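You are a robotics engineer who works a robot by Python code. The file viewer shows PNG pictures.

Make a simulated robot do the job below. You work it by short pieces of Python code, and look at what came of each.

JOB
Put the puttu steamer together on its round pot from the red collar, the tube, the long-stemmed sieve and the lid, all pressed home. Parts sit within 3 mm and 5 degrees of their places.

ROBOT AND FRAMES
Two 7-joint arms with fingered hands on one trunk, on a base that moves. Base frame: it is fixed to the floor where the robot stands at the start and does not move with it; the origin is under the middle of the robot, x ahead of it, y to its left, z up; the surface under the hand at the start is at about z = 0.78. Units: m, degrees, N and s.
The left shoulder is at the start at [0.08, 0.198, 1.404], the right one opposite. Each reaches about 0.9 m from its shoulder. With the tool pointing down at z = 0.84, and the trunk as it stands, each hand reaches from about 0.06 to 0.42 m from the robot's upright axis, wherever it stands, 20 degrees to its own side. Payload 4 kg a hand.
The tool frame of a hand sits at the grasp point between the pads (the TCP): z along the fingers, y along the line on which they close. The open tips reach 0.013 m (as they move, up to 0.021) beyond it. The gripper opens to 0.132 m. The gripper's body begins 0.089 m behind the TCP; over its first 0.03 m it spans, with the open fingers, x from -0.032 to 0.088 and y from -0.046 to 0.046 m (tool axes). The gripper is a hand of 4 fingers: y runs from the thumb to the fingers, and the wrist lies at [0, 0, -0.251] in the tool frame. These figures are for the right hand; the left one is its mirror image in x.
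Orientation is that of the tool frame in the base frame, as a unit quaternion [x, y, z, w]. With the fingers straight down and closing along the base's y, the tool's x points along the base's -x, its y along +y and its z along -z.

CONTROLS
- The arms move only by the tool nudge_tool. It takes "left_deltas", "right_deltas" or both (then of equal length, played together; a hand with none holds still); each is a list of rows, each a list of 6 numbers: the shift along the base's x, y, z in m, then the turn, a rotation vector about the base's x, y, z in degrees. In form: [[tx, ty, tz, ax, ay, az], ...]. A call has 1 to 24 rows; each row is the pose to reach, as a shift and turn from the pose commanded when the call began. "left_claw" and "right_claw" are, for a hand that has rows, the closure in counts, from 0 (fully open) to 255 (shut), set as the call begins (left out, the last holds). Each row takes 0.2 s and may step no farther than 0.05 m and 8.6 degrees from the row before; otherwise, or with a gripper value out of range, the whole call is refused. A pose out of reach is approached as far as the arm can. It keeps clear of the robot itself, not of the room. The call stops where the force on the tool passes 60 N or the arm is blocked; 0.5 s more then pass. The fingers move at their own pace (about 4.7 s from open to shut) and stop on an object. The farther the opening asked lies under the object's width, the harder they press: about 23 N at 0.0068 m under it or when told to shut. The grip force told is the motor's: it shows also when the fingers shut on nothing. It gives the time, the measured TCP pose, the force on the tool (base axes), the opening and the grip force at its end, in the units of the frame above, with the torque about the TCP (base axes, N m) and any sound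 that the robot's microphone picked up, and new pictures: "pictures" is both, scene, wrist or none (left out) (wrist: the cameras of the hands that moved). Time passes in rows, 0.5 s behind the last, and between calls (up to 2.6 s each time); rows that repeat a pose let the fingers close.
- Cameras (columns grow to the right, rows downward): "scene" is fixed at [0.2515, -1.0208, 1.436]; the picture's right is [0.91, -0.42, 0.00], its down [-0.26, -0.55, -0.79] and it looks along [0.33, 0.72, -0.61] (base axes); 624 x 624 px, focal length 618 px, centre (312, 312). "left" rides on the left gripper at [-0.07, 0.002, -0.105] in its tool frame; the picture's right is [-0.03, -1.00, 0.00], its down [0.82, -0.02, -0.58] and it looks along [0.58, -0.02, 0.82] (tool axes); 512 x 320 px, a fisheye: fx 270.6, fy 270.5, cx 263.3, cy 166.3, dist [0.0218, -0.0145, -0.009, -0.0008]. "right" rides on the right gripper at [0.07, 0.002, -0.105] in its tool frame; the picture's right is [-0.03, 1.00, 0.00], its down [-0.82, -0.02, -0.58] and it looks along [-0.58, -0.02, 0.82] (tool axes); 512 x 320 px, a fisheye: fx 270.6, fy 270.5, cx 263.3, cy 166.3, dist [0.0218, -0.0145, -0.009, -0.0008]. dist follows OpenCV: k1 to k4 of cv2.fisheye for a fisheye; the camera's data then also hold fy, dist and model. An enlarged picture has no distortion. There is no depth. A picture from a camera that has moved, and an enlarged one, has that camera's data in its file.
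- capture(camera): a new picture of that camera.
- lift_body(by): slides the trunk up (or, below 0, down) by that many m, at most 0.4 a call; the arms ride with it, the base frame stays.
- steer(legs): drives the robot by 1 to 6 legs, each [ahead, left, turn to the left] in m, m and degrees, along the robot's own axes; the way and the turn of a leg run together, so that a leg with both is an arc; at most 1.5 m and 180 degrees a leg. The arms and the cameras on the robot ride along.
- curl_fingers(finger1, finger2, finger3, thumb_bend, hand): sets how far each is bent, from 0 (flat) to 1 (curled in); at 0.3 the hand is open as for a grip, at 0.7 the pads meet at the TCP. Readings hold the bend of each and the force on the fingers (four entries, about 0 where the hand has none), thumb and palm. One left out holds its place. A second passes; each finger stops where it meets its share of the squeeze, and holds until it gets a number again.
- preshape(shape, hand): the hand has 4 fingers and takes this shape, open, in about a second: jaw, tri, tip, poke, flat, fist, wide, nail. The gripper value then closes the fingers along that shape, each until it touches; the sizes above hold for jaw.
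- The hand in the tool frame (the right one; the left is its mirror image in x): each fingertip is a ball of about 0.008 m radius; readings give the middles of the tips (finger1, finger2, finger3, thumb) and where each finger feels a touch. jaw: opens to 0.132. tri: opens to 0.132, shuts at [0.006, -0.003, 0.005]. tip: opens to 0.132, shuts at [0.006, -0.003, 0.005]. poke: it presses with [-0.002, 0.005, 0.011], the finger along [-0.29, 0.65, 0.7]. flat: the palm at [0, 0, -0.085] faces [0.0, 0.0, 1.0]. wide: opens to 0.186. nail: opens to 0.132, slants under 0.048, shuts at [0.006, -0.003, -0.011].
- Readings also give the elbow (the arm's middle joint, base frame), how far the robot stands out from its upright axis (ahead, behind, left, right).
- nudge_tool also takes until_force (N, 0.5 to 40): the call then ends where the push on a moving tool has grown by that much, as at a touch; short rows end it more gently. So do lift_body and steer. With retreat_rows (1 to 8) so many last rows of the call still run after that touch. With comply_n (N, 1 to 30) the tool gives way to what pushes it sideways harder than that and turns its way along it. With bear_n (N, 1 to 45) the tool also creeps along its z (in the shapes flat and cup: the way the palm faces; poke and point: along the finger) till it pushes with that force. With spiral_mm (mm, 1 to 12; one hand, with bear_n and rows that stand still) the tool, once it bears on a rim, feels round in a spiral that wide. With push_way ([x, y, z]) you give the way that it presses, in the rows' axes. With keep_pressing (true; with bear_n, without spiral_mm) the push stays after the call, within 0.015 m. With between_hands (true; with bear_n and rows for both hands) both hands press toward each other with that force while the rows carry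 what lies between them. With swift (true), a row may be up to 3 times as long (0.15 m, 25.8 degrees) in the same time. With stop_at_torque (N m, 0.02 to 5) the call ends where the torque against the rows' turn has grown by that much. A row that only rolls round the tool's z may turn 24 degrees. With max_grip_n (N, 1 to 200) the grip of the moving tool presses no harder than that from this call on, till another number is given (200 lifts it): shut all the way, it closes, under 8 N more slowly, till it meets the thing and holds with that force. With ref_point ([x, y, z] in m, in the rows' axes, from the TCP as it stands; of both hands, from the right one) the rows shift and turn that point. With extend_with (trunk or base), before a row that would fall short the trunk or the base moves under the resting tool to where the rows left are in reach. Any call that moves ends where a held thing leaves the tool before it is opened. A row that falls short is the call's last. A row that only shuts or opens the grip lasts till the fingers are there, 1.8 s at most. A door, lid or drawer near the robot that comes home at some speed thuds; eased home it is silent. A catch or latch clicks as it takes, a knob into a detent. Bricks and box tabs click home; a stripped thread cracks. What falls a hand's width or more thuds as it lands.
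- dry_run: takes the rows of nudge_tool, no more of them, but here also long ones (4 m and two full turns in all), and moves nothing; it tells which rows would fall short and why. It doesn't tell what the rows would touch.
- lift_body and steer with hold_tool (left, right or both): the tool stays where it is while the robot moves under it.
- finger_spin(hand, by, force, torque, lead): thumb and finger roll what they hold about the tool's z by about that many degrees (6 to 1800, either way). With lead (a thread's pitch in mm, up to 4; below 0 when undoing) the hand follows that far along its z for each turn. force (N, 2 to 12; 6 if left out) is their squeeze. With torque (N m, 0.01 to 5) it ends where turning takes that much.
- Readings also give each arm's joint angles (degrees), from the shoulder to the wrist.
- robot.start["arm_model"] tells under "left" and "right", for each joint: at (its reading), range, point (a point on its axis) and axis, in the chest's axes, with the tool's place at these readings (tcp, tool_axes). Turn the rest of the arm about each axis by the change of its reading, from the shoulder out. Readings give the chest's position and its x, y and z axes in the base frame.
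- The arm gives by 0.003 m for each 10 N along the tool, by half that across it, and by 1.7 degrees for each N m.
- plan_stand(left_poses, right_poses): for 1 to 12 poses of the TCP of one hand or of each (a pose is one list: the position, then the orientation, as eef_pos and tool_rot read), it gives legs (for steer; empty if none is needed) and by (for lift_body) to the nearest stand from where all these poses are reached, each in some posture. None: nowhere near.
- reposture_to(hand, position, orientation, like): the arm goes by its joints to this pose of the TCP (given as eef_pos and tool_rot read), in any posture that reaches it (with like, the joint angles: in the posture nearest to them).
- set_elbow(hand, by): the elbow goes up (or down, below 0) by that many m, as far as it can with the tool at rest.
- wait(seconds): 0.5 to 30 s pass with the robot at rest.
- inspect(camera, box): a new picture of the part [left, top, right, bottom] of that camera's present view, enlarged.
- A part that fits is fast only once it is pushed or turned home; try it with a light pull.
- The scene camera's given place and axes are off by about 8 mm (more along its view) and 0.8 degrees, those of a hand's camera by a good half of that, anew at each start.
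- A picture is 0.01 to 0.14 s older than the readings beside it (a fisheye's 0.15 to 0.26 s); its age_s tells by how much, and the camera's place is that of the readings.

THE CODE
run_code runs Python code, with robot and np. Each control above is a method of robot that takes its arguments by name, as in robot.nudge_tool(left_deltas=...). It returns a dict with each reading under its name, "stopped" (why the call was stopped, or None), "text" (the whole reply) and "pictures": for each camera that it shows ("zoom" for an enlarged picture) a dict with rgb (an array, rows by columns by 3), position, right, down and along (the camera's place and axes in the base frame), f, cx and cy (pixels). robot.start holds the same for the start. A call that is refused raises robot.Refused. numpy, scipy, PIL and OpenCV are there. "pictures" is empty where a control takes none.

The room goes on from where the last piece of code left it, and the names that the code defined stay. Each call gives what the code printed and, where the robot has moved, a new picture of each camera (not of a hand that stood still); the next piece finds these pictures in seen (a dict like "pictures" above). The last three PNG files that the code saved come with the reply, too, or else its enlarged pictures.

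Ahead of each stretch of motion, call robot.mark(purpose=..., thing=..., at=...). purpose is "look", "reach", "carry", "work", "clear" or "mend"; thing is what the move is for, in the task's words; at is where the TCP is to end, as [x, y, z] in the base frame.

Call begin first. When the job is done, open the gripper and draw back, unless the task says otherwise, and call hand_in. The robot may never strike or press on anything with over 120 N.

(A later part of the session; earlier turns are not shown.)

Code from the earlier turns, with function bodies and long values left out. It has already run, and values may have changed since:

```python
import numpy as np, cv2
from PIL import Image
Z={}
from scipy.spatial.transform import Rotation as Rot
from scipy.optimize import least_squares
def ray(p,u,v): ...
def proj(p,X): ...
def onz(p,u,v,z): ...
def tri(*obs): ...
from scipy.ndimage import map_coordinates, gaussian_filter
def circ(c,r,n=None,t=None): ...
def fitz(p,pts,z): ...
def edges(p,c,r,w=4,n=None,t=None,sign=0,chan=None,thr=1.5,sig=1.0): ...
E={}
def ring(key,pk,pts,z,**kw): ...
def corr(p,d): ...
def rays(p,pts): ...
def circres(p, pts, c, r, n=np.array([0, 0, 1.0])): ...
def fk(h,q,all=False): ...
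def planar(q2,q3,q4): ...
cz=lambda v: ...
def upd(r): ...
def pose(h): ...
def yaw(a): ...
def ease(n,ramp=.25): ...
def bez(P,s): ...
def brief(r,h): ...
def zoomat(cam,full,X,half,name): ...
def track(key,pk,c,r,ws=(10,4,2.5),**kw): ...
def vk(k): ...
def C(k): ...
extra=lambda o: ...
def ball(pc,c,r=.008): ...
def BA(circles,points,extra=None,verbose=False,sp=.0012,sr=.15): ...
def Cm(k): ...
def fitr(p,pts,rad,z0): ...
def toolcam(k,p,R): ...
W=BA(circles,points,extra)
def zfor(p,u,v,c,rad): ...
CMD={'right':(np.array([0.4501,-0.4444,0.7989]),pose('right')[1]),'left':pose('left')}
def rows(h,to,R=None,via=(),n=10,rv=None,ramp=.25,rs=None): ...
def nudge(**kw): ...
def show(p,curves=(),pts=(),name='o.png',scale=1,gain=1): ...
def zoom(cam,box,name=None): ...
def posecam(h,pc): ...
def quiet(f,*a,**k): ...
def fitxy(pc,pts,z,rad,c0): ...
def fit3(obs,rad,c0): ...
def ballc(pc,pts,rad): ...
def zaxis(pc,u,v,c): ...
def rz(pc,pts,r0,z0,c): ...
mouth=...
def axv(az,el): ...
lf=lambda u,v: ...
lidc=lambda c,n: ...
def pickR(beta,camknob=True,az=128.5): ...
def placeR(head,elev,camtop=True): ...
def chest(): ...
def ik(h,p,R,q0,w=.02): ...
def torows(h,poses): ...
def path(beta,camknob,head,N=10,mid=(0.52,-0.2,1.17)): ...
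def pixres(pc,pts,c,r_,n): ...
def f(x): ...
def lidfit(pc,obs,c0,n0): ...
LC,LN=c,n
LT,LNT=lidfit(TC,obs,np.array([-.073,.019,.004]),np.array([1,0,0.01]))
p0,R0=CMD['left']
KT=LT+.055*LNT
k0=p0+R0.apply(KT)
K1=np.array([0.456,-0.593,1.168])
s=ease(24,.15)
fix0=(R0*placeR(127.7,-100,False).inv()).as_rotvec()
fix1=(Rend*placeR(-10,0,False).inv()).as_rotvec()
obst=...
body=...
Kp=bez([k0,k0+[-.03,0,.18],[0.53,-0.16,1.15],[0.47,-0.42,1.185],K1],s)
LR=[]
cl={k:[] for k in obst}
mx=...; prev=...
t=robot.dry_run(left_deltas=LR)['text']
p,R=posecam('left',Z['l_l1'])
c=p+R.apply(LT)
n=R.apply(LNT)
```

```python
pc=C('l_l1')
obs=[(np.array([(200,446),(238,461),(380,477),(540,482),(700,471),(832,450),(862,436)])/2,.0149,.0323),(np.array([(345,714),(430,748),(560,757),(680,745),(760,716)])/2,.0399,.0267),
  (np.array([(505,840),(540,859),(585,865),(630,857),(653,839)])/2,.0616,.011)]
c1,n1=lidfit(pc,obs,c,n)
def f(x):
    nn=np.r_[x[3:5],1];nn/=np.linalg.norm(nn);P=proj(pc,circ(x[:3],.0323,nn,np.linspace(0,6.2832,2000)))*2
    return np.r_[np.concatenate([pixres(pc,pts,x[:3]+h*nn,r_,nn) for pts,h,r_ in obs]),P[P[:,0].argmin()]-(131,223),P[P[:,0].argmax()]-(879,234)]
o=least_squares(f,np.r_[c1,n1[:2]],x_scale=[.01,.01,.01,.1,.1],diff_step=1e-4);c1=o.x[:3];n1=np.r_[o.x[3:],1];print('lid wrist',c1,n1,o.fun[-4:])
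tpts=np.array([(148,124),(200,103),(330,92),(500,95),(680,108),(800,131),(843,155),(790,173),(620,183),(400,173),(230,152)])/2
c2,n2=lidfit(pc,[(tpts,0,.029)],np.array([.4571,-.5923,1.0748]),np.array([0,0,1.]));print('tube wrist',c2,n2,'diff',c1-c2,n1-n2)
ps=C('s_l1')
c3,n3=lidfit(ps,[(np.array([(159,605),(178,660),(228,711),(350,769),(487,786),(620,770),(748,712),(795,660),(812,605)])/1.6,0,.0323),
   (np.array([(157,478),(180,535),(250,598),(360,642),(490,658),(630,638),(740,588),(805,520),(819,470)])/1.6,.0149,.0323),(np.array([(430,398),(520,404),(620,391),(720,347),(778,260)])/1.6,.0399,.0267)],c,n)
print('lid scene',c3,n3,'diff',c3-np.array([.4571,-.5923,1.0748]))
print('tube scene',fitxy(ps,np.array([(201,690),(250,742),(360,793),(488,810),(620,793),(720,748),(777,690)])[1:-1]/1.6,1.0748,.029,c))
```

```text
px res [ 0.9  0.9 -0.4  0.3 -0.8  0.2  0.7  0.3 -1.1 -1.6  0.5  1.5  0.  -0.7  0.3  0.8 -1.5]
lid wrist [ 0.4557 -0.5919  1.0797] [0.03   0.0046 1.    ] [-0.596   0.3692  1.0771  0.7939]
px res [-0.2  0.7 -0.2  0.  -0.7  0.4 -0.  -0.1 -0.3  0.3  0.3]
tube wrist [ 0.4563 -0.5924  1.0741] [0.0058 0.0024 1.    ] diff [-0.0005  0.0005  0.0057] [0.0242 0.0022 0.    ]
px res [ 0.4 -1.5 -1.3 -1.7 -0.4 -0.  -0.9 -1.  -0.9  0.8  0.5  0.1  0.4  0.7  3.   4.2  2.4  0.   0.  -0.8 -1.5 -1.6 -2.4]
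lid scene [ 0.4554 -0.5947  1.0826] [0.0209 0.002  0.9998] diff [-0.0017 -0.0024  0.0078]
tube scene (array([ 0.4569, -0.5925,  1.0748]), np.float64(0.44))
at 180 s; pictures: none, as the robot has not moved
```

```python
rot=Rot.from_rotvec([0.12,-1.3,0],degrees=True);arm=c1-p;dd=np.array([.0006,-.0005,0])+arm-rot.apply(arm);print(dd)
LR=[[*(dd*s_+[0,0,-z]),*(np.array([.12,-1.3,0])*s_)] for s_,z in ((.5,.0005),(1,.001),(1,.002),(1,.003),(1,.004),(1,.006),(1,.008),(1,.010),(1,.012),(1,.014),(1,.016),(1,.018),(1,.019),(1,.020))]
r=nudge(left_deltas=LR,until_force=7);print(r['left_bend'],r.get('left_touch'))
zoom('scene',[266,235,370,339],'s_l2');zoom('left',[100,0,340,120],'l_l2');
```

```text
[-0.0011 -0.0007  0.    ]
t 183.7 stopped None
  eef_pos [0.4545, -0.5739, 1.1372]
  tool_rot [0.689, -0.06, 0.72, 0.063]
  wrist_force [0.4, 0.5, 5.4]
  wrist_torque [-0.11, -0.03, 0.01]
  finger_gap 0.0169
  finger_force 14.3
  finger forces [13.7, 0.0, 0.0, 0.0, 14.3, 0.0]
  fingertips [[-0.0178, 0.0343, 0.0096], [0.0182, 0.0829, 0.0005], [0.0181, -0.0822, 0.0007], [-0.0176, 0.0041, -0.001]]
  joint angles [-53.5, -7.1, 44.7, 53.8, 67.4, 73.5, 159.3]
  tool z [ 0.9839 -0.1731  0.044 ] trunk [-0.842, -0.002] base [-0.0581, -0.2912, -19.1]
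  cmd [ 0.4543 -0.5737  1.1337] mean None
[]
[0.53, 0.22, 0.22, 0.78] [[-0.0177, 0.0299, 0.0079], None, None, [-0.0173, 0.0088, 0.0002]]
at 184 s; pictures: scene, left, 283_zoom.png, 284_zoom.png
```

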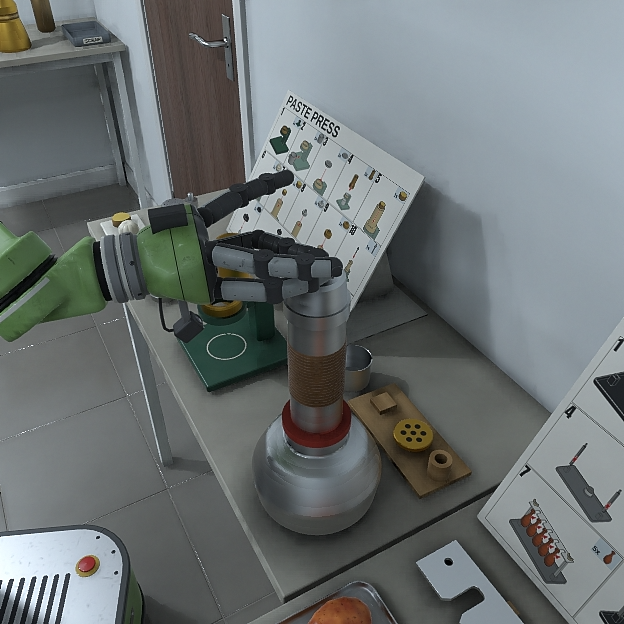

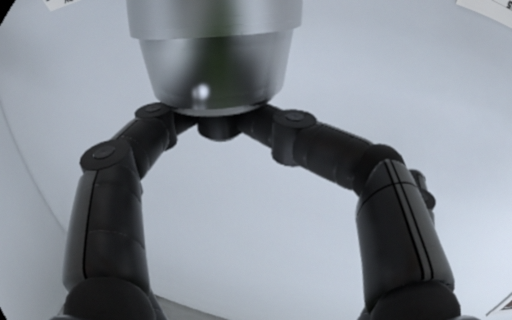

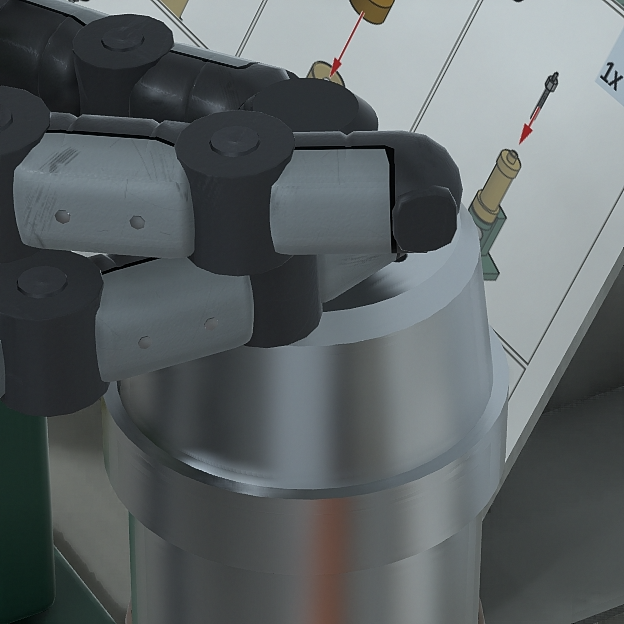

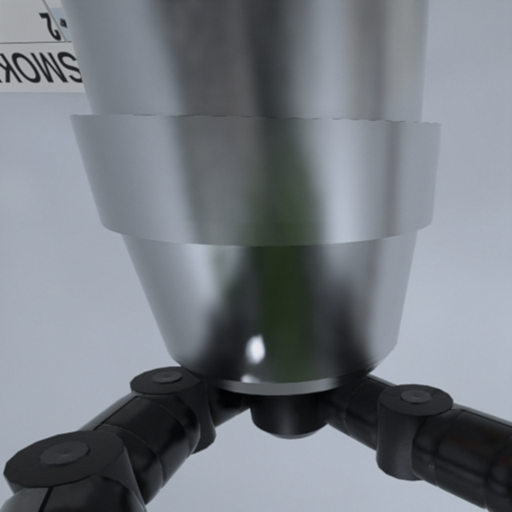

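```python
robot.mark(purpose='work',thing='lid',at=[0.4545,-0.574,1.135])
r=nudge(left_deltas=[[0,0,-z,0,0,0] for z in (.001,.002,.003,.004,.005,.006,.007,.007)],until_force=13);print(r['left_bend'],r.get('left_touch'))
zoom('scene',[266,235,370,339],'s_l3');zoom('left',[100,0,340,120],'l_l3');
```

```text
t 185.4 stopped None
  eef_pos [0.4531, -0.5733, 1.1348]
  tool_rot [0.686, -0.058, 0.722, 0.067]
  wrist_force [2.0, 0.1, 12.4]
  wrist_torque [-0.28, -0.04, 0.0]
  finger_gap 0.0169
  finger_force 14.0
  finger forces [13.8, 0.0, 0.0, 0.1, 13.5, 0.1]
  fingertips [[-0.0178, 0.0343, 0.0096], [0.0182, 0.0829, 0.0005], [0.0181, -0.0822, 0.0007], [-0.0176, 0.0041, -0.001]]
  joint angles [-53.5, -6.6, 43.8, 53.5, 66.6, 73.5, 160.7]
  tool z [ 0.9831 -0.1757  0.0518] trunk [-0.842, -0.002] base [-0.058, -0.2912, -19.1]
  cmd [ 0.4543 -0.5737  1.1267] mean None
['heard: snap, pop']
[0.53, 0.22, 0.22, 0.78] [[-0.0176, 0.0289, 0.008], None, None, [-0.018, 0.0092, -0.0005]]
at 185 s; pictures: scene, left, 287_zoom.png, 288_zoom.png
```

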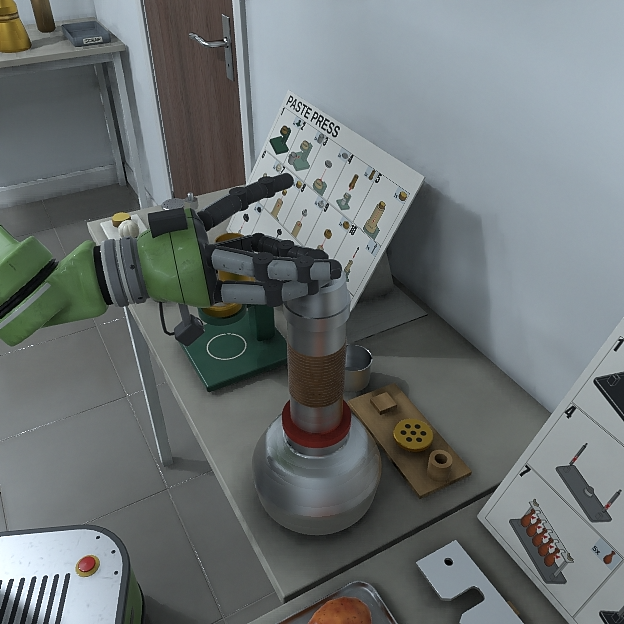

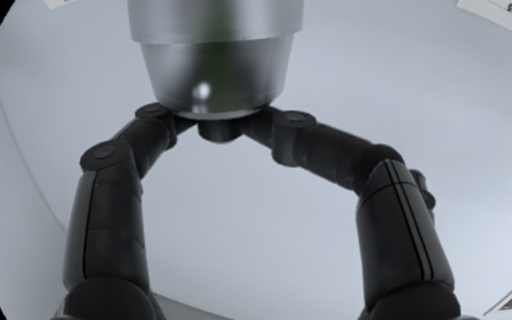

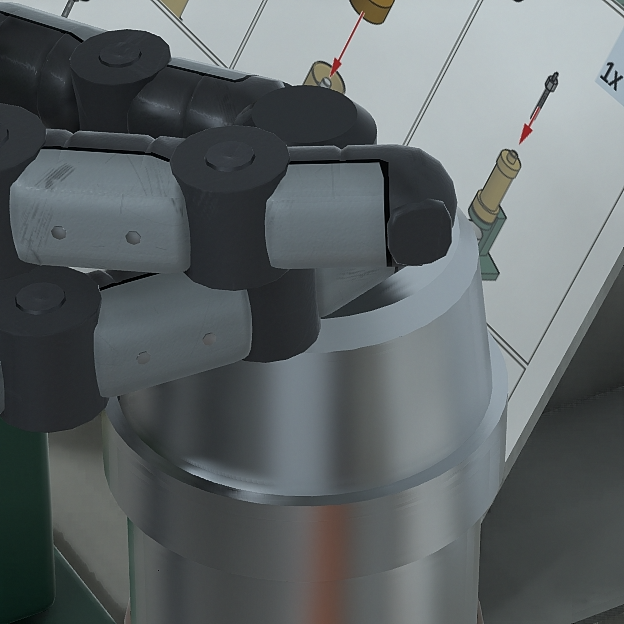

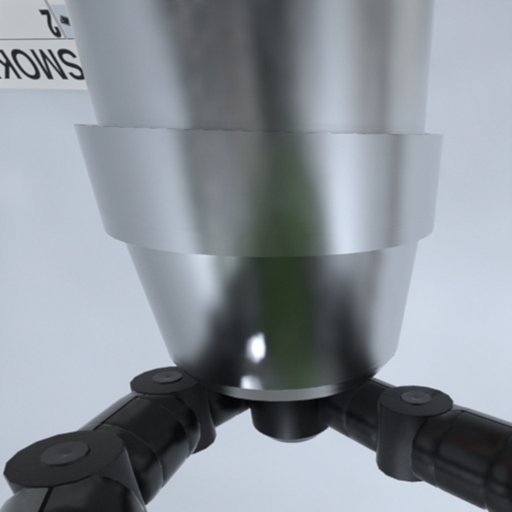

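```python
zoom('scene',[266,355,370,459],'s_b3')
r=nudge(left_deltas=[[0.0008*min(1,z/.006),0,z,0,0,0] for z in (.003,.006,.009,.011,.012,.013,.014,.015,.015,.015)],until_force=19);print(r['left_bend'],r.get('left_touch'))
zoom('scene',[266,235,370,339],'s_l4');zoom('scene',[266,355,370,459],'s_b4');
```

```text
t 187.8 stopped None
  eef_pos [0.456, -0.573, 1.1415]
  tool_rot [0.691, -0.063, 0.718, 0.06]
  wrist_force [0.3, -0.3, -0.6]
  wrist_torque [0.01, 0.0, 0.03]
  finger_gap 0.0169
  finger_force 13.8
  finger forces [13.7, 0.1, 0.1, 0.0, 13.7, 0.1]
  fingertips [[-0.0178, 0.0343, 0.0096], [0.0182, 0.0829, 0.0005], [0.0181, -0.0822, 0.0007], [-0.0179, 0.0045, -0.0024]]
  joint angles [-53.4, -7.8, 45.5, 54.7, 68.3, 73.3, 157.7]
  tool z [ 0.9842 -0.1733  0.0377] trunk [-0.842, -0.002] base [-0.0581, -0.2912, -19.1]
  cmd [ 0.4551 -0.5737  1.1417] mean [0.2, -0.13, -0.56]
['heard: snap, pop']
[0.53, 0.22, 0.22, 0.78] [[-0.0184, 0.0301, 0.0077], None, None, [-0.0182, 0.0097, -0.0008]]
at 188 s; pictures: scene, left, 290_zoom.png, 292_zoom.png, 293_zoom.png
```

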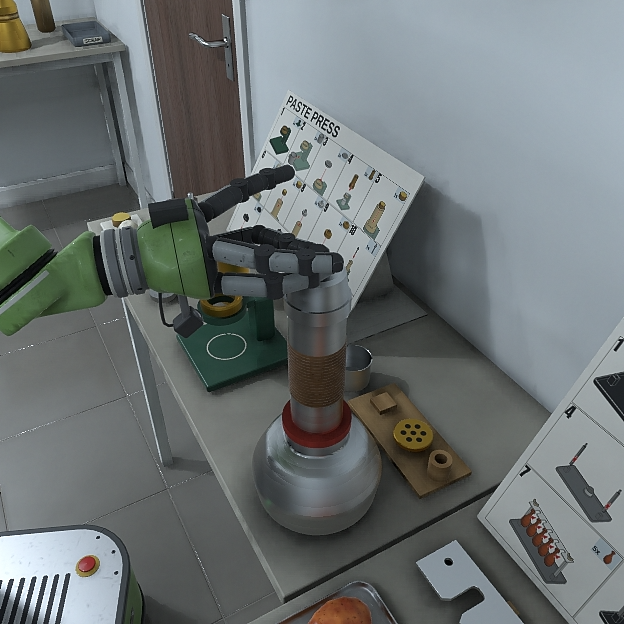

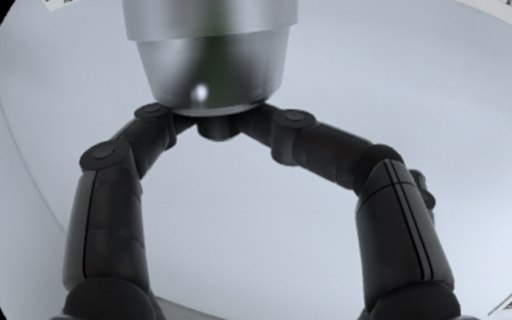

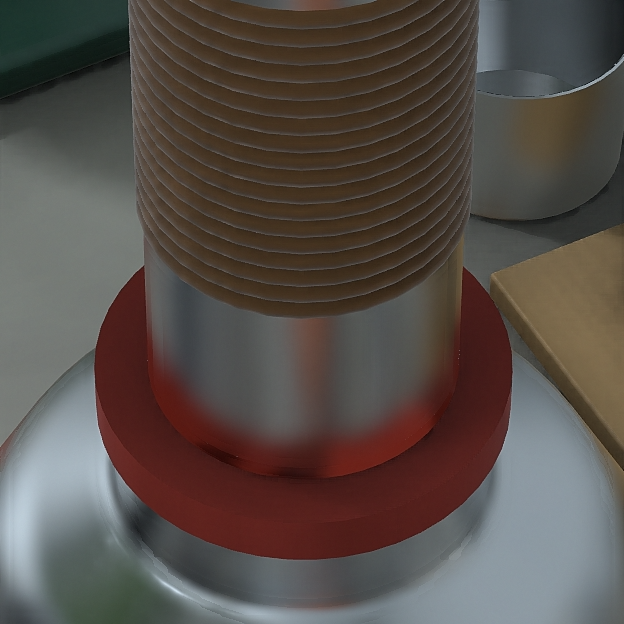

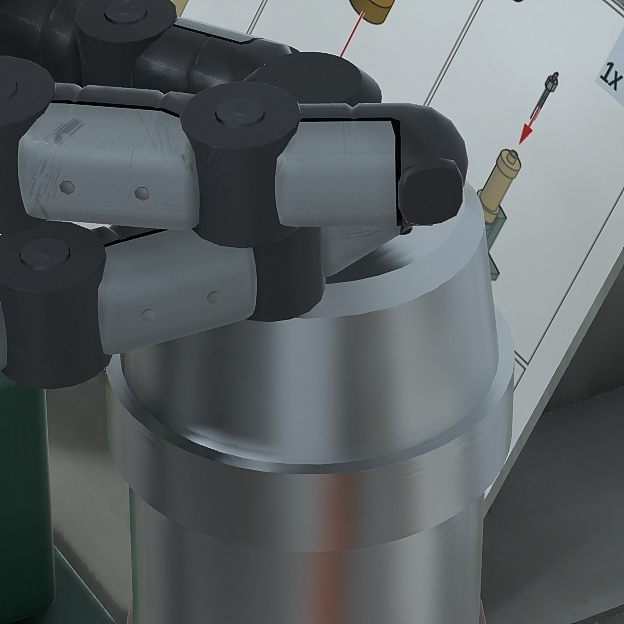

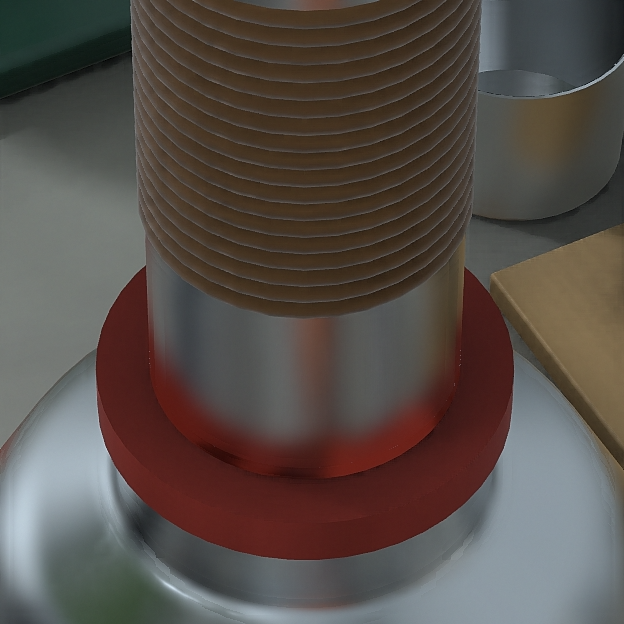

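```python
robot.mark(purpose='carry',thing='lid',at=[0.455,-0.5735,1.138])
r=nudge(left_deltas=[[-0.0005,0,-z,0,0,0] for z in (.001,.0025,.0035,.004)])
r=nudge(left_deltas=[[0]*6],left_claw=105);print(r['left_bend'],r.get('left_touch'))
zoom('scene',[266,235,370,339],'s_l5');zoom('left',[100,0,340,120],'l_l5');
```

```text
t 189.0 stopped None
  eef_pos [0.4552, -0.5728, 1.1368]
  tool_rot [0.69, -0.062, 0.719, 0.06]
  wrist_force [0.7, 0.1, 1.4]
  wrist_torque [0.0, 0.02, 0.02]
  finger_gap 0.0169
  finger_force 13.8
  finger forces [13.8, 0.0, 0.0, 0.0, 13.7, 0.0]
  fingertips [[-0.0178, 0.0343, 0.0096], [0.0182, 0.0829, 0.0005], [0.0181, -0.0822, 0.0007], [-0.0179, 0.0045, -0.0024]]
  joint angles [-53.4, -7.3, 44.8, 54.3, 67.9, 73.4, 158.5]
  tool z [ 0.9843 -0.1719  0.0406] trunk [-0.842, -0.002] base [-0.0581, -0.2912, -19.1]
  cmd [ 0.4546 -0.5737  1.1377] mean None
[]
t 193.4 stopped None
  eef_pos [0.4554, -0.5728, 1.1364]
  tool_rot [0.691, -0.062, 0.718, 0.06]
  wrist_force [-0.3, 0.4, 1.1]
  wrist_torque [-0.01, 0.01, -0.01]
  finger_gap 0.0804
  finger_force 0.1
  finger forces [0.0, 0.0, 0.0, 0.1, 0.0, 0.0]
  fingertips [[-0.018, 0.048, 0.0061], [0.0178, 0.0472, 0.0056], [0.0177, -0.0472, 0.0052], [-0.0194, -0.0467, 0.0054]]
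  joint angles [-53.4, -7.4, 44.8, 54.3, 67.9, 73.4, 158.5]
  tool z [ 0.9844 -0.1719  0.0378] trunk [-0.842, -0.002] base [-0.0581, -0.2912, -19.1]
  cmd [ 0.4546 -0.5737  1.1377] mean [-0.17, 0.04, 0.21]
[]
[0.46, 0.46, 0.46, 0.46] None
at 193 s; pictures: scene, left, 297_zoom.png, 298_zoom.png
```

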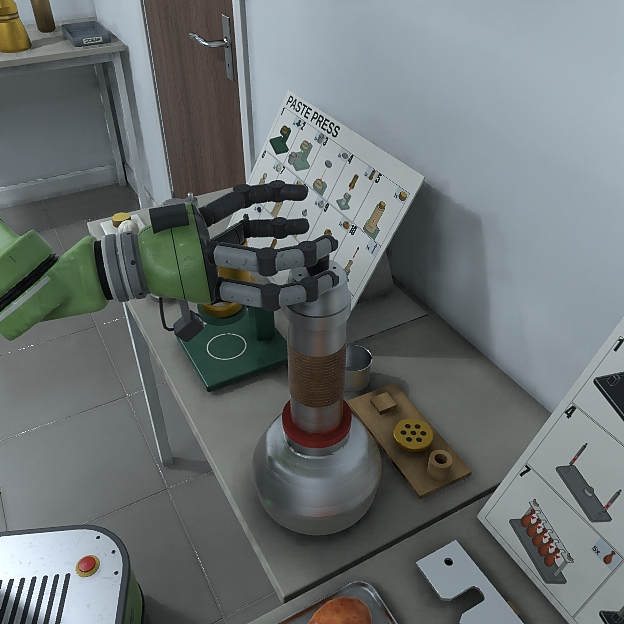

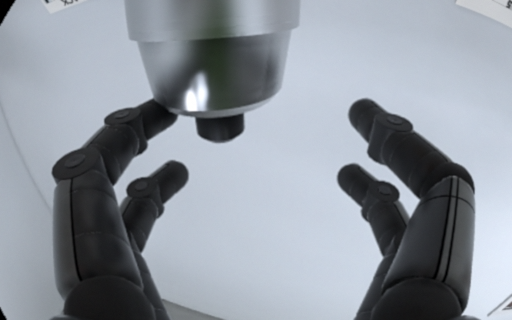

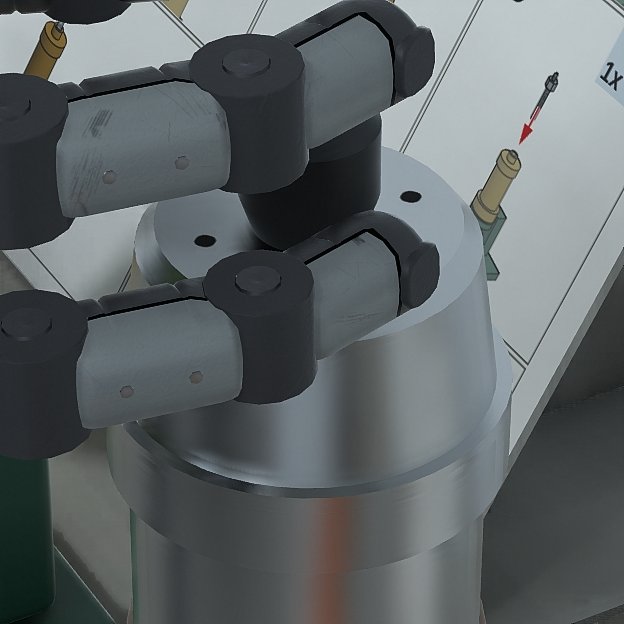

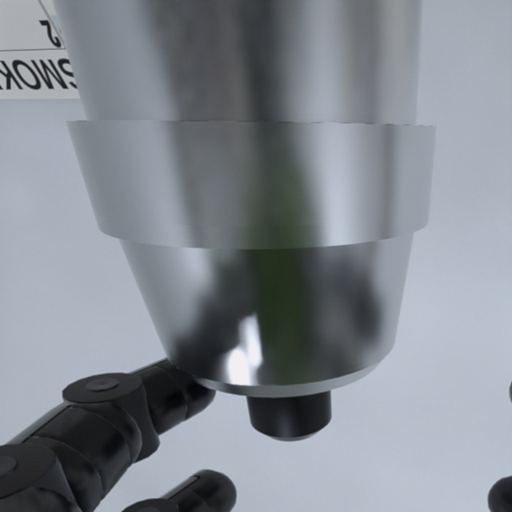

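```python
ps=C('s_lidf');cS,nS=lidfit(ps,[(mouth,0,.0323)],LC,LN)
o=least_squares(lambda x:np.r_[pixres(ps,mouth,x,.0323,LN),(x[2]-.815)/.001],LC,x_scale=.01);cS=o.x;nS=LN;print(cS,o.fun.round(1))
ceil=np.array([(437,475),(450,505),(457,540),(452,580),(436,610)])/1.6
for r_ in (.018,.020,.022,.024):
    o=least_squares(lambda x:pixres(ps,ceil,cS+x[0]*nS,r_,nS),[.04],x_scale=.01);print('ceiling r',r_,'h',o.x,o.fun.round(1))
step=np.array([(497,409),(535,435),(560,485),(571,545),(560,610),(530,660),(490,676)])/1.6
o=least_squares(lambda x:pixres(ps,step,cS+x[0]*nS,x[1],nS),[.012,.026],x_scale=.01);print('step',o.x,o.fun.round(1))
for k,v in (('s_l5',498),('s_l3',505)): print(k,'skirt top z',zfor(C(k),310,v,np.array([.4573,-.5923]),.0323)[0])
a=cv2.resize(Z['s_lidf']['rgb'][225:455,245:415],None,fx=5,fy=5,interpolation=cv2.INTER_CUBIC).astype(float)
Image.fromarray(np.clip(255*(a/255)**.6,0,255).astype(np.uint8)).save('c.png')
```

```text
px res [-1.  -0.4  1.2 -0.5 -0.1 -0.   0.1  0.4 -1.2  1.6  0. ]
[ 0.4477 -0.0279  0.8158] [-0.5  0.4  2.1 -0.  -0.   0.3  0.9  1.6 -0.5  1.7  0.1  0.8]
ceiling r 0.018 h [0.0346] [-2.5 -2.2  0.1  1.9  2.7]
ceiling r 0.02 h [0.0367] [-3.2 -1.8  0.8  2.3  1.8]
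ceiling r 0.022 h [0.0388] [-3.8 -1.5  1.4  2.5  1.1]
ceiling r 0.024 h [0.0408] [-4.2 -1.3  1.9  2.7  0.6]
step [0.0122 0.0264] [-0.5 -1.3 -2.3 -0.2  1.3  3.  -0.1]
s_l5 skirt top z 1.079084016469341
s_l3 skirt top z 1.077712192831529
at 193 s; pictures: c.png
```

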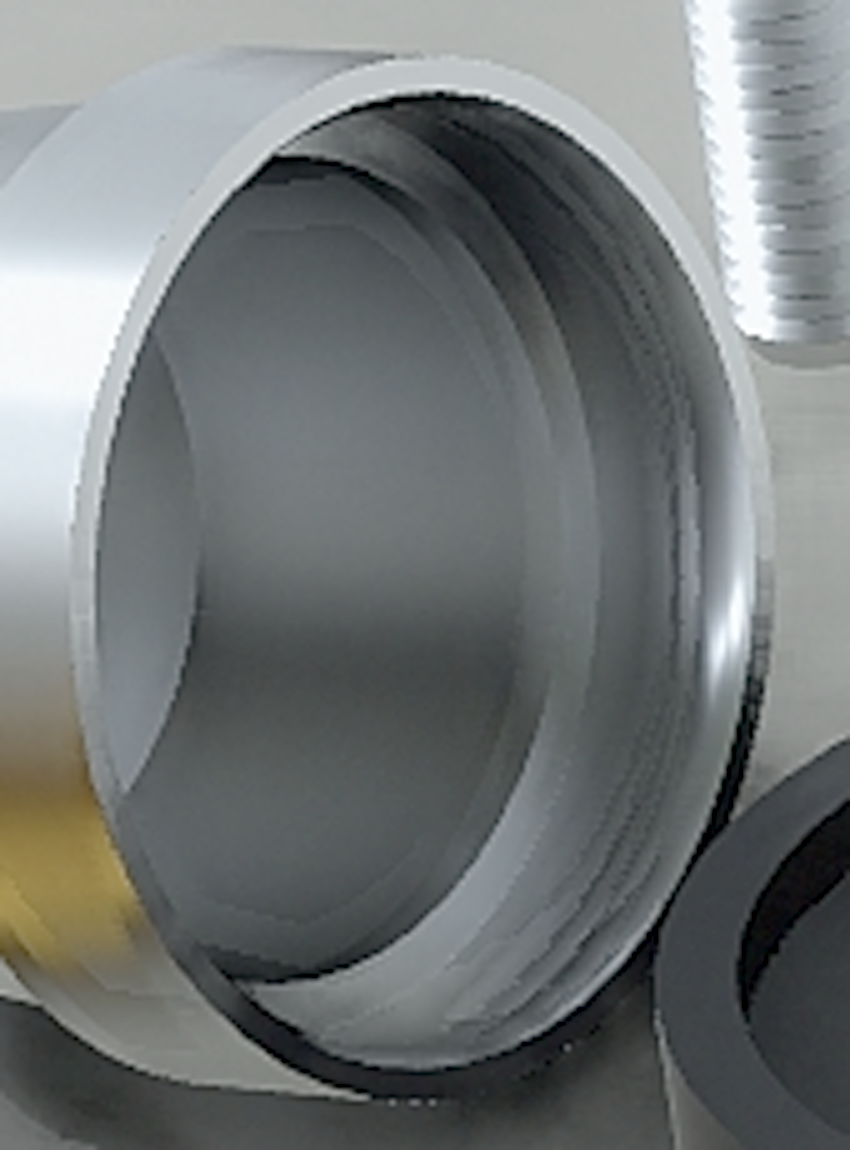

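```python
pc=C('r_t11')
# tube features from the scene camera (tube on the table)
tc0=np.array([0.7217,-0.5982]);c_,r_,_=fitz(C('s_ttop'),E['ttop_s'][1],0.9572);print(c_,r_)
print('rope top',rz(C('s_ttop'),[(145,445),(190,492),(260,524),(325,533),(385,519),(420,490)],.029,.91,tc0))
print('rope bot',rz(C('s_tbot'),[(190,232),(215,272),(280,313),(350,327),(410,317),(445,293)],.03,.83,tc0))
print('shoulder',zfor(C('s_tbot'),400,428,tc0,.029)[0],'foot',rz(C('s_tbot'),[(163,390),(178,437),(230,478),(295,493),(350,481),(385,445)],.025,.78,tc0))
sc=W['sd'][:2]
print('disc top',W['sd'],'disc bottom',zfor(C('s_sdisc'),305,413.5,sc,.025)[0],'knob top',zaxis(C('s_sknob'),318,134,sc))
g=gaussian_filter(Z['r_t11']['rgb'].astype(float),(0.7,3,0))
for u in (215,225,235,245,255):
    print(u,'G',g[204:224,u,1].round(0));print(u,'B',g[204:224,u,2].round(0))
a=cv2.resize(gaussian_filter(Z['r_t11']['rgb'].astype(float),(0.8,1.2,0))[185:235,185:295],None,fx=9,fy=9,interpolation=cv2.INTER_CUBIC)
Image.fromarray(np.clip((a-28)*7,0,255).astype(np.uint8)).save('a.png')
a=cv2.resize(Z['r_t11']['rgb'][10:200,90:400],None,fx=4,fy=4,interpolation=cv2.INTER_CUBIC).astype(float)
Image.fromarray(np.clip((a-60)*3.5,0,255).astype(np.uint8)).save('b.png')
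a=cv2.resize(Z['r_t11']['rgb'][280:505,70:440],None,fx=3,fy=3,interpolation=cv2.INTER_CUBIC).astype(float)
Image.fromarray(np.clip(255*(a/160)**.6,0,255).astype(np.uint8)).save('c.png')
```

```text
[ 0.7217 -0.5982  0.9572] 0.028977035638770104
rope top (array([0.0296, 0.912 ]), np.float64(0.06))
rope bot (array([0.0296, 0.8397]), np.float64(0.12))
shoulder 0.7960501174678365 foot (array([0.0253, 0.7804]), np.float64(0.18))
disc top [ 0.7107 -0.4465  0.7832  0.025 ] disc bottom 0.7812211111649052 knob top [ 0.7107 -0.4464  0.9592]
215 G [39. 39. 39. 39. 39. 38. 39. 39. 41. 41. 42. 43. 44. 45. 46. 47. 48. 50. 51. 52.]
215 B [31. 30. 30. 30. 30. 30. 30. 32. 33. 34. 35. 36. 38. 39. 40. 41. 43. 45. 47. 48.]
225 G [39. 39. 39. 39. 39. 39. 39. 39. 39. 39. 40. 41. 42. 43. 44. 45. 46. 48. 49. 50.]
225 B [31. 31. 32. 32. 32. 32. 32. 32. 33. 33. 34. 35. 36. 38. 39. 41. 42. 43. 44. 46.]
235 G [41. 41. 41. 41. 41. 40. 40. 40. 40. 40. 41. 42. 42. 43. 44. 45. 47. 48. 49. 50.]
235 B [36. 36. 36. 36. 36. 36. 35. 35. 36. 36. 37. 38. 38. 39. 40. 41. 43. 44. 45. 46.]
245 G [46. 45. 45. 44. 44. 44. 43. 43. 42. 42. 43. 43. 44. 44. 46. 47. 48. 50. 51. 53.]
245 B [43. 43. 42. 42. 42. 41. 41. 40. 40. 40. 40. 40. 41. 42. 42. 44. 45. 46. 48. 49.]
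255 G [46. 45. 45. 44. 44. 43. 42. 42. 42. 42. 43. 44. 45. 46. 48. 50. 52. 53. 55. 56.]
255 B [44. 43. 43. 42. 41. 40. 39. 39. 39. 39. 40. 42. 42. 43. 45. 47. 48. 49. 51. 52.]
at 193 s; pictures: a.png, b.png, c.png
```

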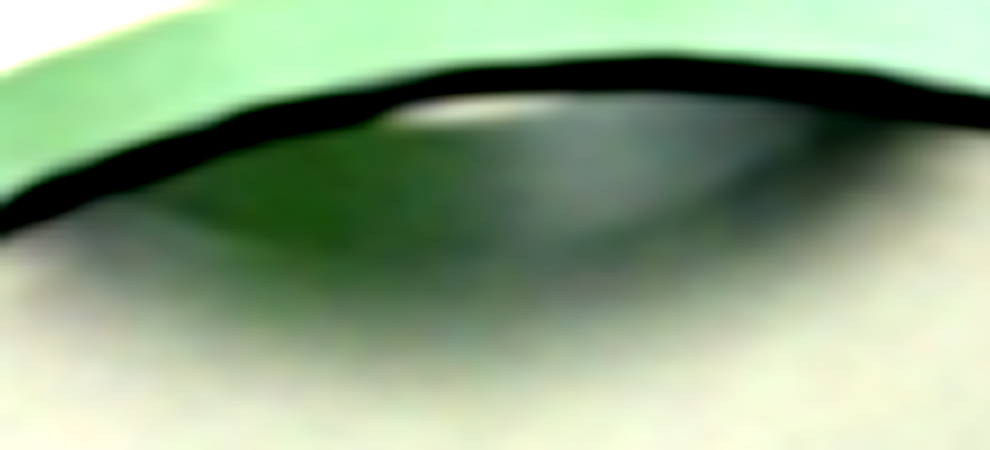

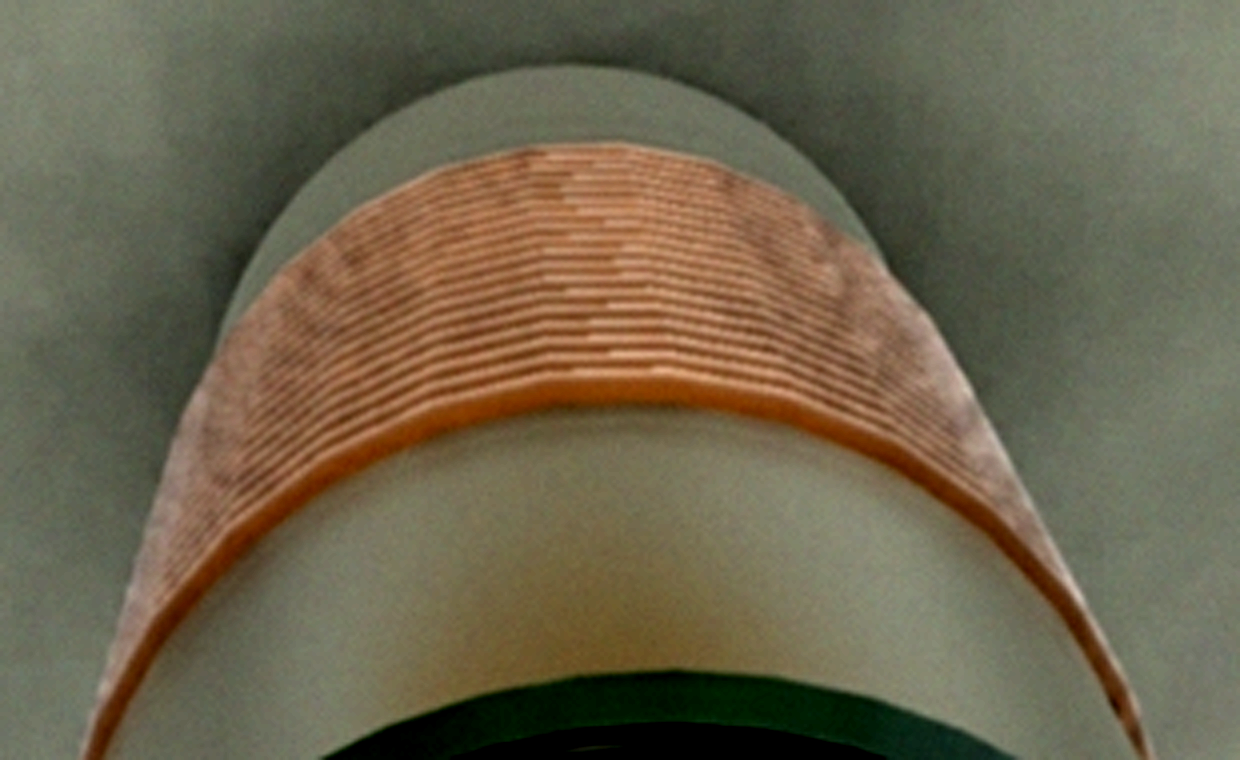

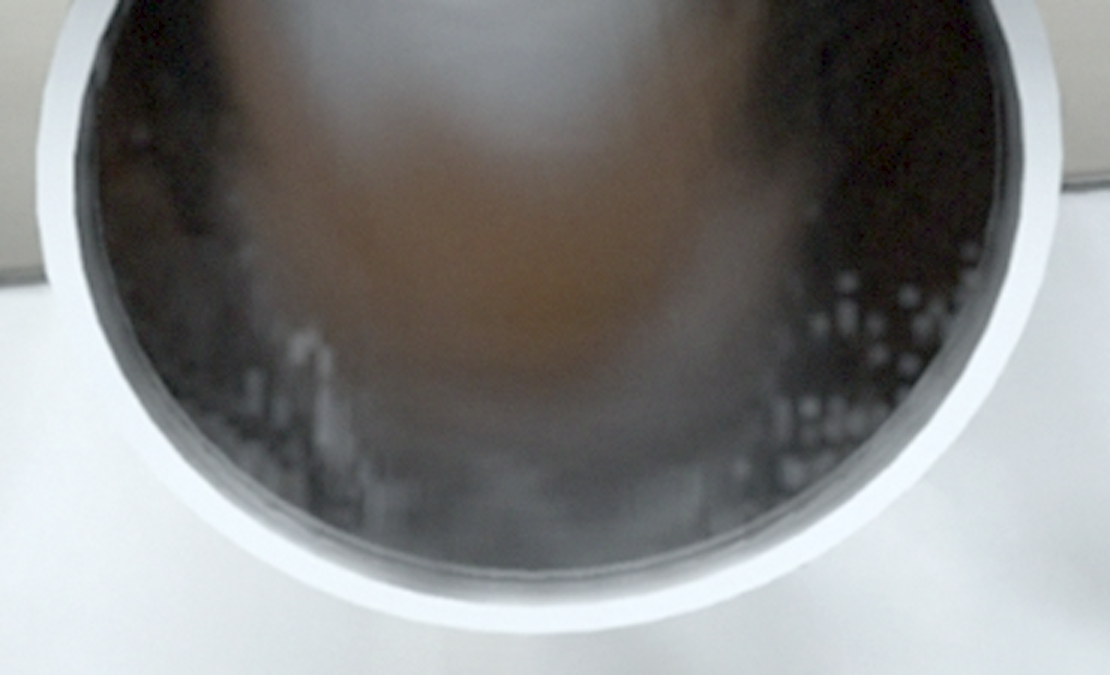

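```python
pc=C('r_t11')
top=fitr(pc,np.r_[E['ttop_r11'][1],np.array([(670,671),(480,697),(860,695)]*8)/4+(90,10)],.029,.957);print(top)
sh=np.array([(230,320),(300,190),(420,98),(572,63),(720,98),(830,190),(880,260)])/4+(90,10)
sb=fitxy(pc,sh,top[2]-.1605,.029,top);print(sb)
bore=np.array([(97,150),(130,350),(300,525),(540,578),(800,505),(960,330),(1002,130)])/3+(70,280)
b=rz(pc,bore,.026,.954,top);print('bore',b)
j=np.array([(160,205),(300,252),(450,262),(600,245),(720,200),(810,130)])/9+185
for rb in (b[0][0],.0256,.026): print(rb,np.array([top[2]-zfor(pc,u,v,sb[0],rb)[1] for u,v in j]))
print('disc bottom below rim',0.179-0.0232)
pl=C('l_l1');print('knob bottom over rim',zaxis(pl,520/2,196/2,c2)[2]-c2[2],'on table',zaxis(C('s_sknob'),306,203,sc),zfor(C('s_sknob'),308,217,sc,.007))
```

```text
[ 0.7214 -0.5989  0.9566]
(array([ 0.7212, -0.5992,  0.7961]), np.float64(0.49))
bore (array([0.0259, 0.9553]), np.float64(1.06))
0.025946042577474834 [0.1579 0.1567 0.1563 0.1553 0.1552 0.1571]
0.0256 [0.1567 0.1555 0.1552 0.1542 0.154  0.1559]
0.026 [0.1581 0.1568 0.1564 0.1554 0.1553 0.1573]
disc bottom below rim 0.1558
knob bottom over rim 0.0031123770198207 on table [ 0.7103 -0.4462  0.9399] [0.9408 0.9314]
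at 193 s; pictures: none, as the robot has not moved
```

```python
p,R=pose('left');CMD['left']=(p,CMD['left'][1]);d=R.apply([0,.0205,-.001])
robot.mark(purpose='work',thing='lid',at=(p+d+[0,0,.016]).round(4).tolist())
r=nudge(left_deltas=rows('left',p+d+[0,0,.026],None,via=[p+[0,0,.026]],n=9,ramp=.3),left_claw=255)
r=nudge(left_deltas=[[0]*6],left_claw=255)
zoom('scene',[256,195,380,319],'s_l6');zoom('left',[180,0,350,170],'l_l6');show(C('s_l6'),[],(),'a.png',1.3,gain=1.4);show(C('l_l6'),[],(),'b.png',1.6,gain=1.2)
```

```text
max step 0.006 0.0
t 195.7 stopped None
  eef_pos [0.4492, -0.5925, 1.163]
  tool_rot [0.69, -0.063, 0.719, 0.061]
  wrist_force [-0.3, -0.4, -0.6]
  wrist_torque [-0.01, -0.01, -0.02]
  finger_gap 0.0174
  finger_force 0.2
  finger forces [0.0, 0.0, 0.2, 0.0, 0.0, 0.0]
  fingertips [[-0.0182, 0.0172, 0.0056], [0.0184, 0.0167, 0.0052], [0.018, -0.0184, 0.0047], [-0.0192, -0.0164, 0.0052]]
  joint angles [-54.9, -4.3, 45.8, 53.3, 68.8, 75.1, 154.4]
  tool z [ 0.9838 -0.1746  0.0406] trunk [-0.842, -0.002] base [-0.0581, -0.2912, -19.1]
  cmd [ 0.4509 -0.5928  1.1622] mean None
[]
t 196.4 stopped None
  eef_pos [0.4492, -0.5925, 1.163]
  tool_rot [0.691, -0.063, 0.718, 0.061]
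  wrist_force [1.1, 0.8, -0.7]
  wrist_torque [-0.03, -0.05, -0.02]
  finger_gap 0.0001
  finger_force 6.9
  finger forces [0.1, 0.0, 0.1, 0.0, 0.1, 0.0]
  fingertips [[-0.0177, 0.0081, 0.0069], [0.018, 0.0062, 0.0064], [0.0184, -0.0087, 0.0063], [-0.0196, -0.0071, 0.0059]]
  joint angles [-54.9, -4.3, 45.8, 53.4, 68.8, 75.1, 154.4]
  tool z [ 0.9839 -0.1746  0.0378] trunk [-0.842, -0.002] base [-0.0581, -0.2912, -19.1]
  cmd [ 0.4509 -0.5928  1.1622] mean [-0.36, -0.2, -0.2]
[]
at 197 s; pictures: scene, left, a.png, b.png
```

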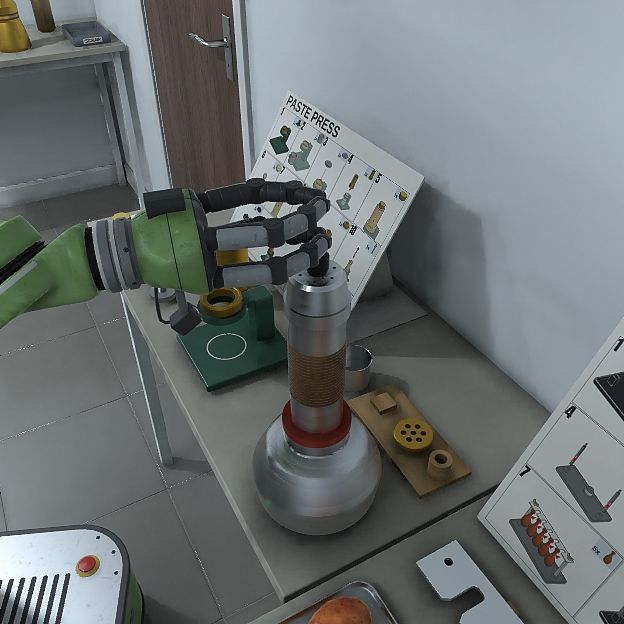

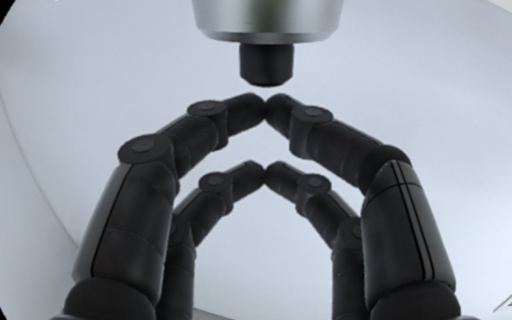

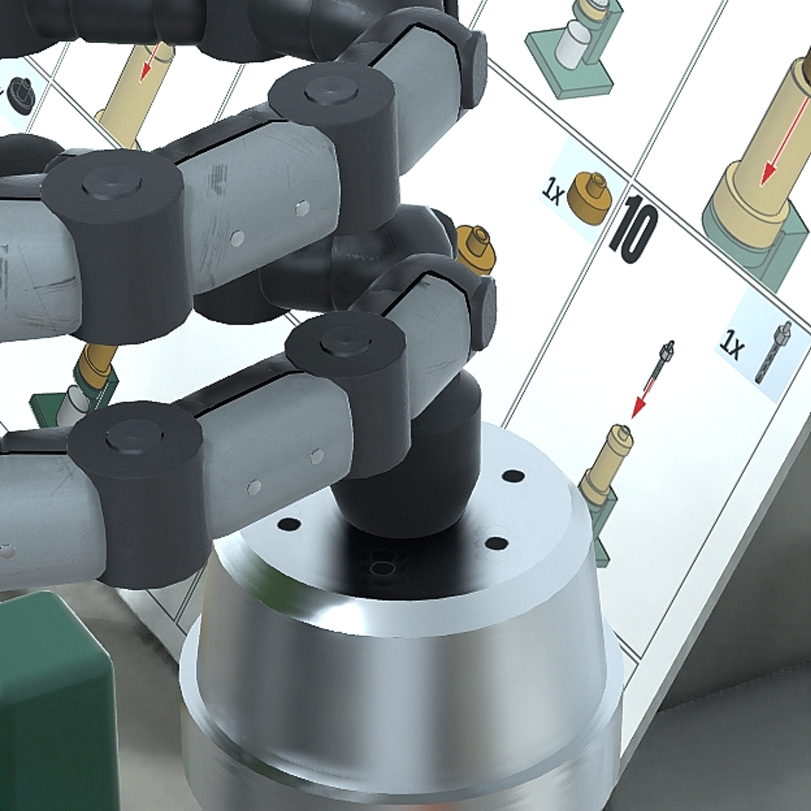

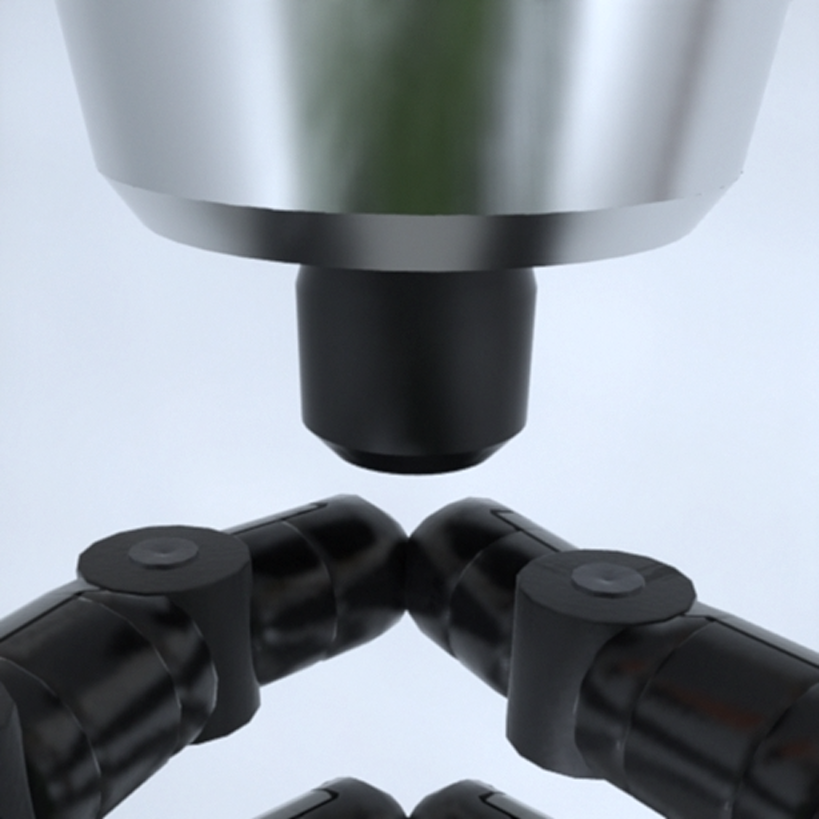

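```python
r=nudge(left_deltas=[[max(0,z-.008)*.15,0.0004,-z,0,0,0] for z in (.003,.006,.008,.010,.012,.014,.016,.018,.020,.022,.022,.022)],until_force=20);print(r.get('left_touch'))
zoom('scene',[266,235,370,339],'s_l7');
```

```text
t 199.1 stopped None
  eef_pos [0.4506, -0.5929, 1.1527]
  tool_rot [0.686, -0.059, 0.722, 0.064]
  wrist_force [0.2, 0.7, 17.4]
  wrist_torque [-0.02, -0.05, -0.03]
  finger_gap 0.0001
  finger_force 23.5
  finger forces [0.1, 0.0, 0.0, 0.0, 0.0, 0.0]
  fingertips [[-0.0179, 0.0054, 0.005], [0.0177, 0.0043, 0.0046], [0.0182, -0.0056, 0.0057], [-0.0182, -0.0037, 0.004]]
  joint angles [-54.6, -2.7, 43.2, 52.0, 67.0, 74.7, 157.9]
  tool z [ 0.9836 -0.1731  0.0513] trunk [-0.842, -0.002] base [-0.0581, -0.2912, -19.1]
  cmd [ 0.453  -0.5924  1.1402] mean [-0.52, 1.09, 16.71]
['heard: snap']
None
at 199 s; pictures: scene, left, 306_zoom.png
```

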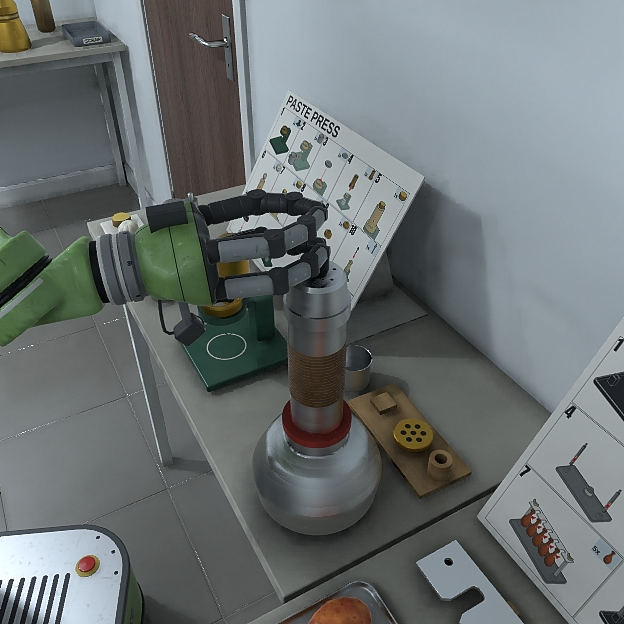

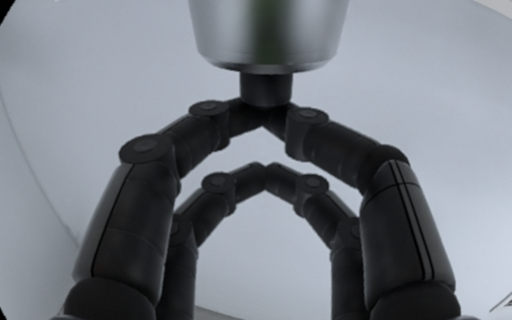

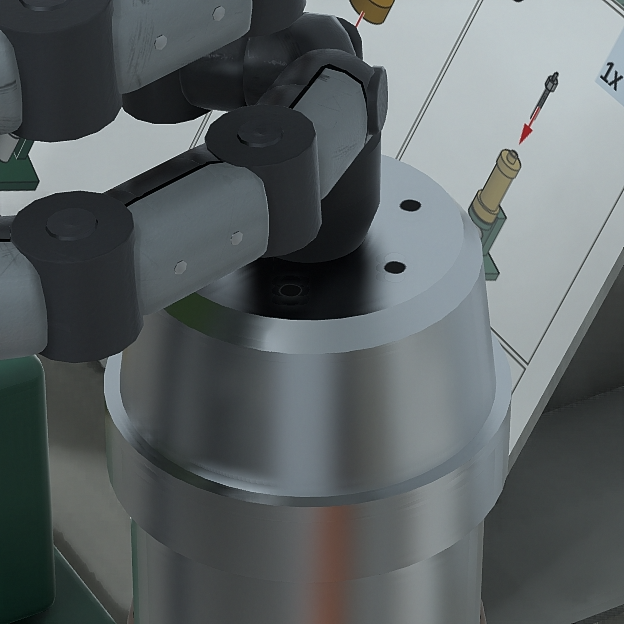

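```python
p=CMD['left'][0]
LR=rows('left',[0.40,-0.46,1.20],None,via=[p+[-.004,0,.075],p+[-.004,0,.06]],n=14,ramp=.35)
print((np.array(LR)[:6,:3]).T)
t=robot.dry_run(left_deltas=LR)['text'];print(t)
if 'every row is in reach' in t:
    robot.mark(purpose='clear',thing='lid',at=[0.40,-0.46,1.20])
    r=nudge(left_deltas=LR,left_claw=60)
```

```text
max step 0.0209 0.0
[[-0.0001 -0.0005 -0.0011 -0.0022 -0.0055 -0.0126]
 [ 0.      0.      0.0001  0.0009  0.0067  0.024 ]
 [ 0.0021  0.0085  0.0191  0.034   0.0516  0.0599]]
every row is in reach
left fingertips at the last pose, as now bent (base frame): [[0.404, -0.466, 1.183], [0.402, -0.465, 1.219], [0.404, -0.455, 1.219], [0.404, -0.457, 1.183]]
t 202.9 stopped None
  eef_pos [0.3993, -0.46, 1.2018]
  tool_rot [0.69, -0.063, 0.718, 0.061]
  wrist_force [-0.2, -1.0, -0.3]
  wrist_torque [0.01, 0.02, -0.03]
  finger_gap 0.1025
  finger_force 0.0
  finger forces [0.0, 0.0, 0.0, 0.1, 0.0, 0.0]
  fingertips [[-0.018, 0.0594, 0.0056], [0.0188, 0.0582, 0.0047], [0.0183, -0.0598, 0.0042], [-0.0189, -0.058, 0.0047]]
  joint angles [-57.3, -39.3, 59.9, 82.4, 71.0, 78.4, 144.4]
  tool z [ 0.9838 -0.1748  0.0392] trunk [-0.842, -0.002] base [-0.0581, -0.2912, -19.1]
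  cmd [ 0.4  -0.46  1.2 ] mean None
['heard: pop']
at 203 s; pictures: scene, left
```

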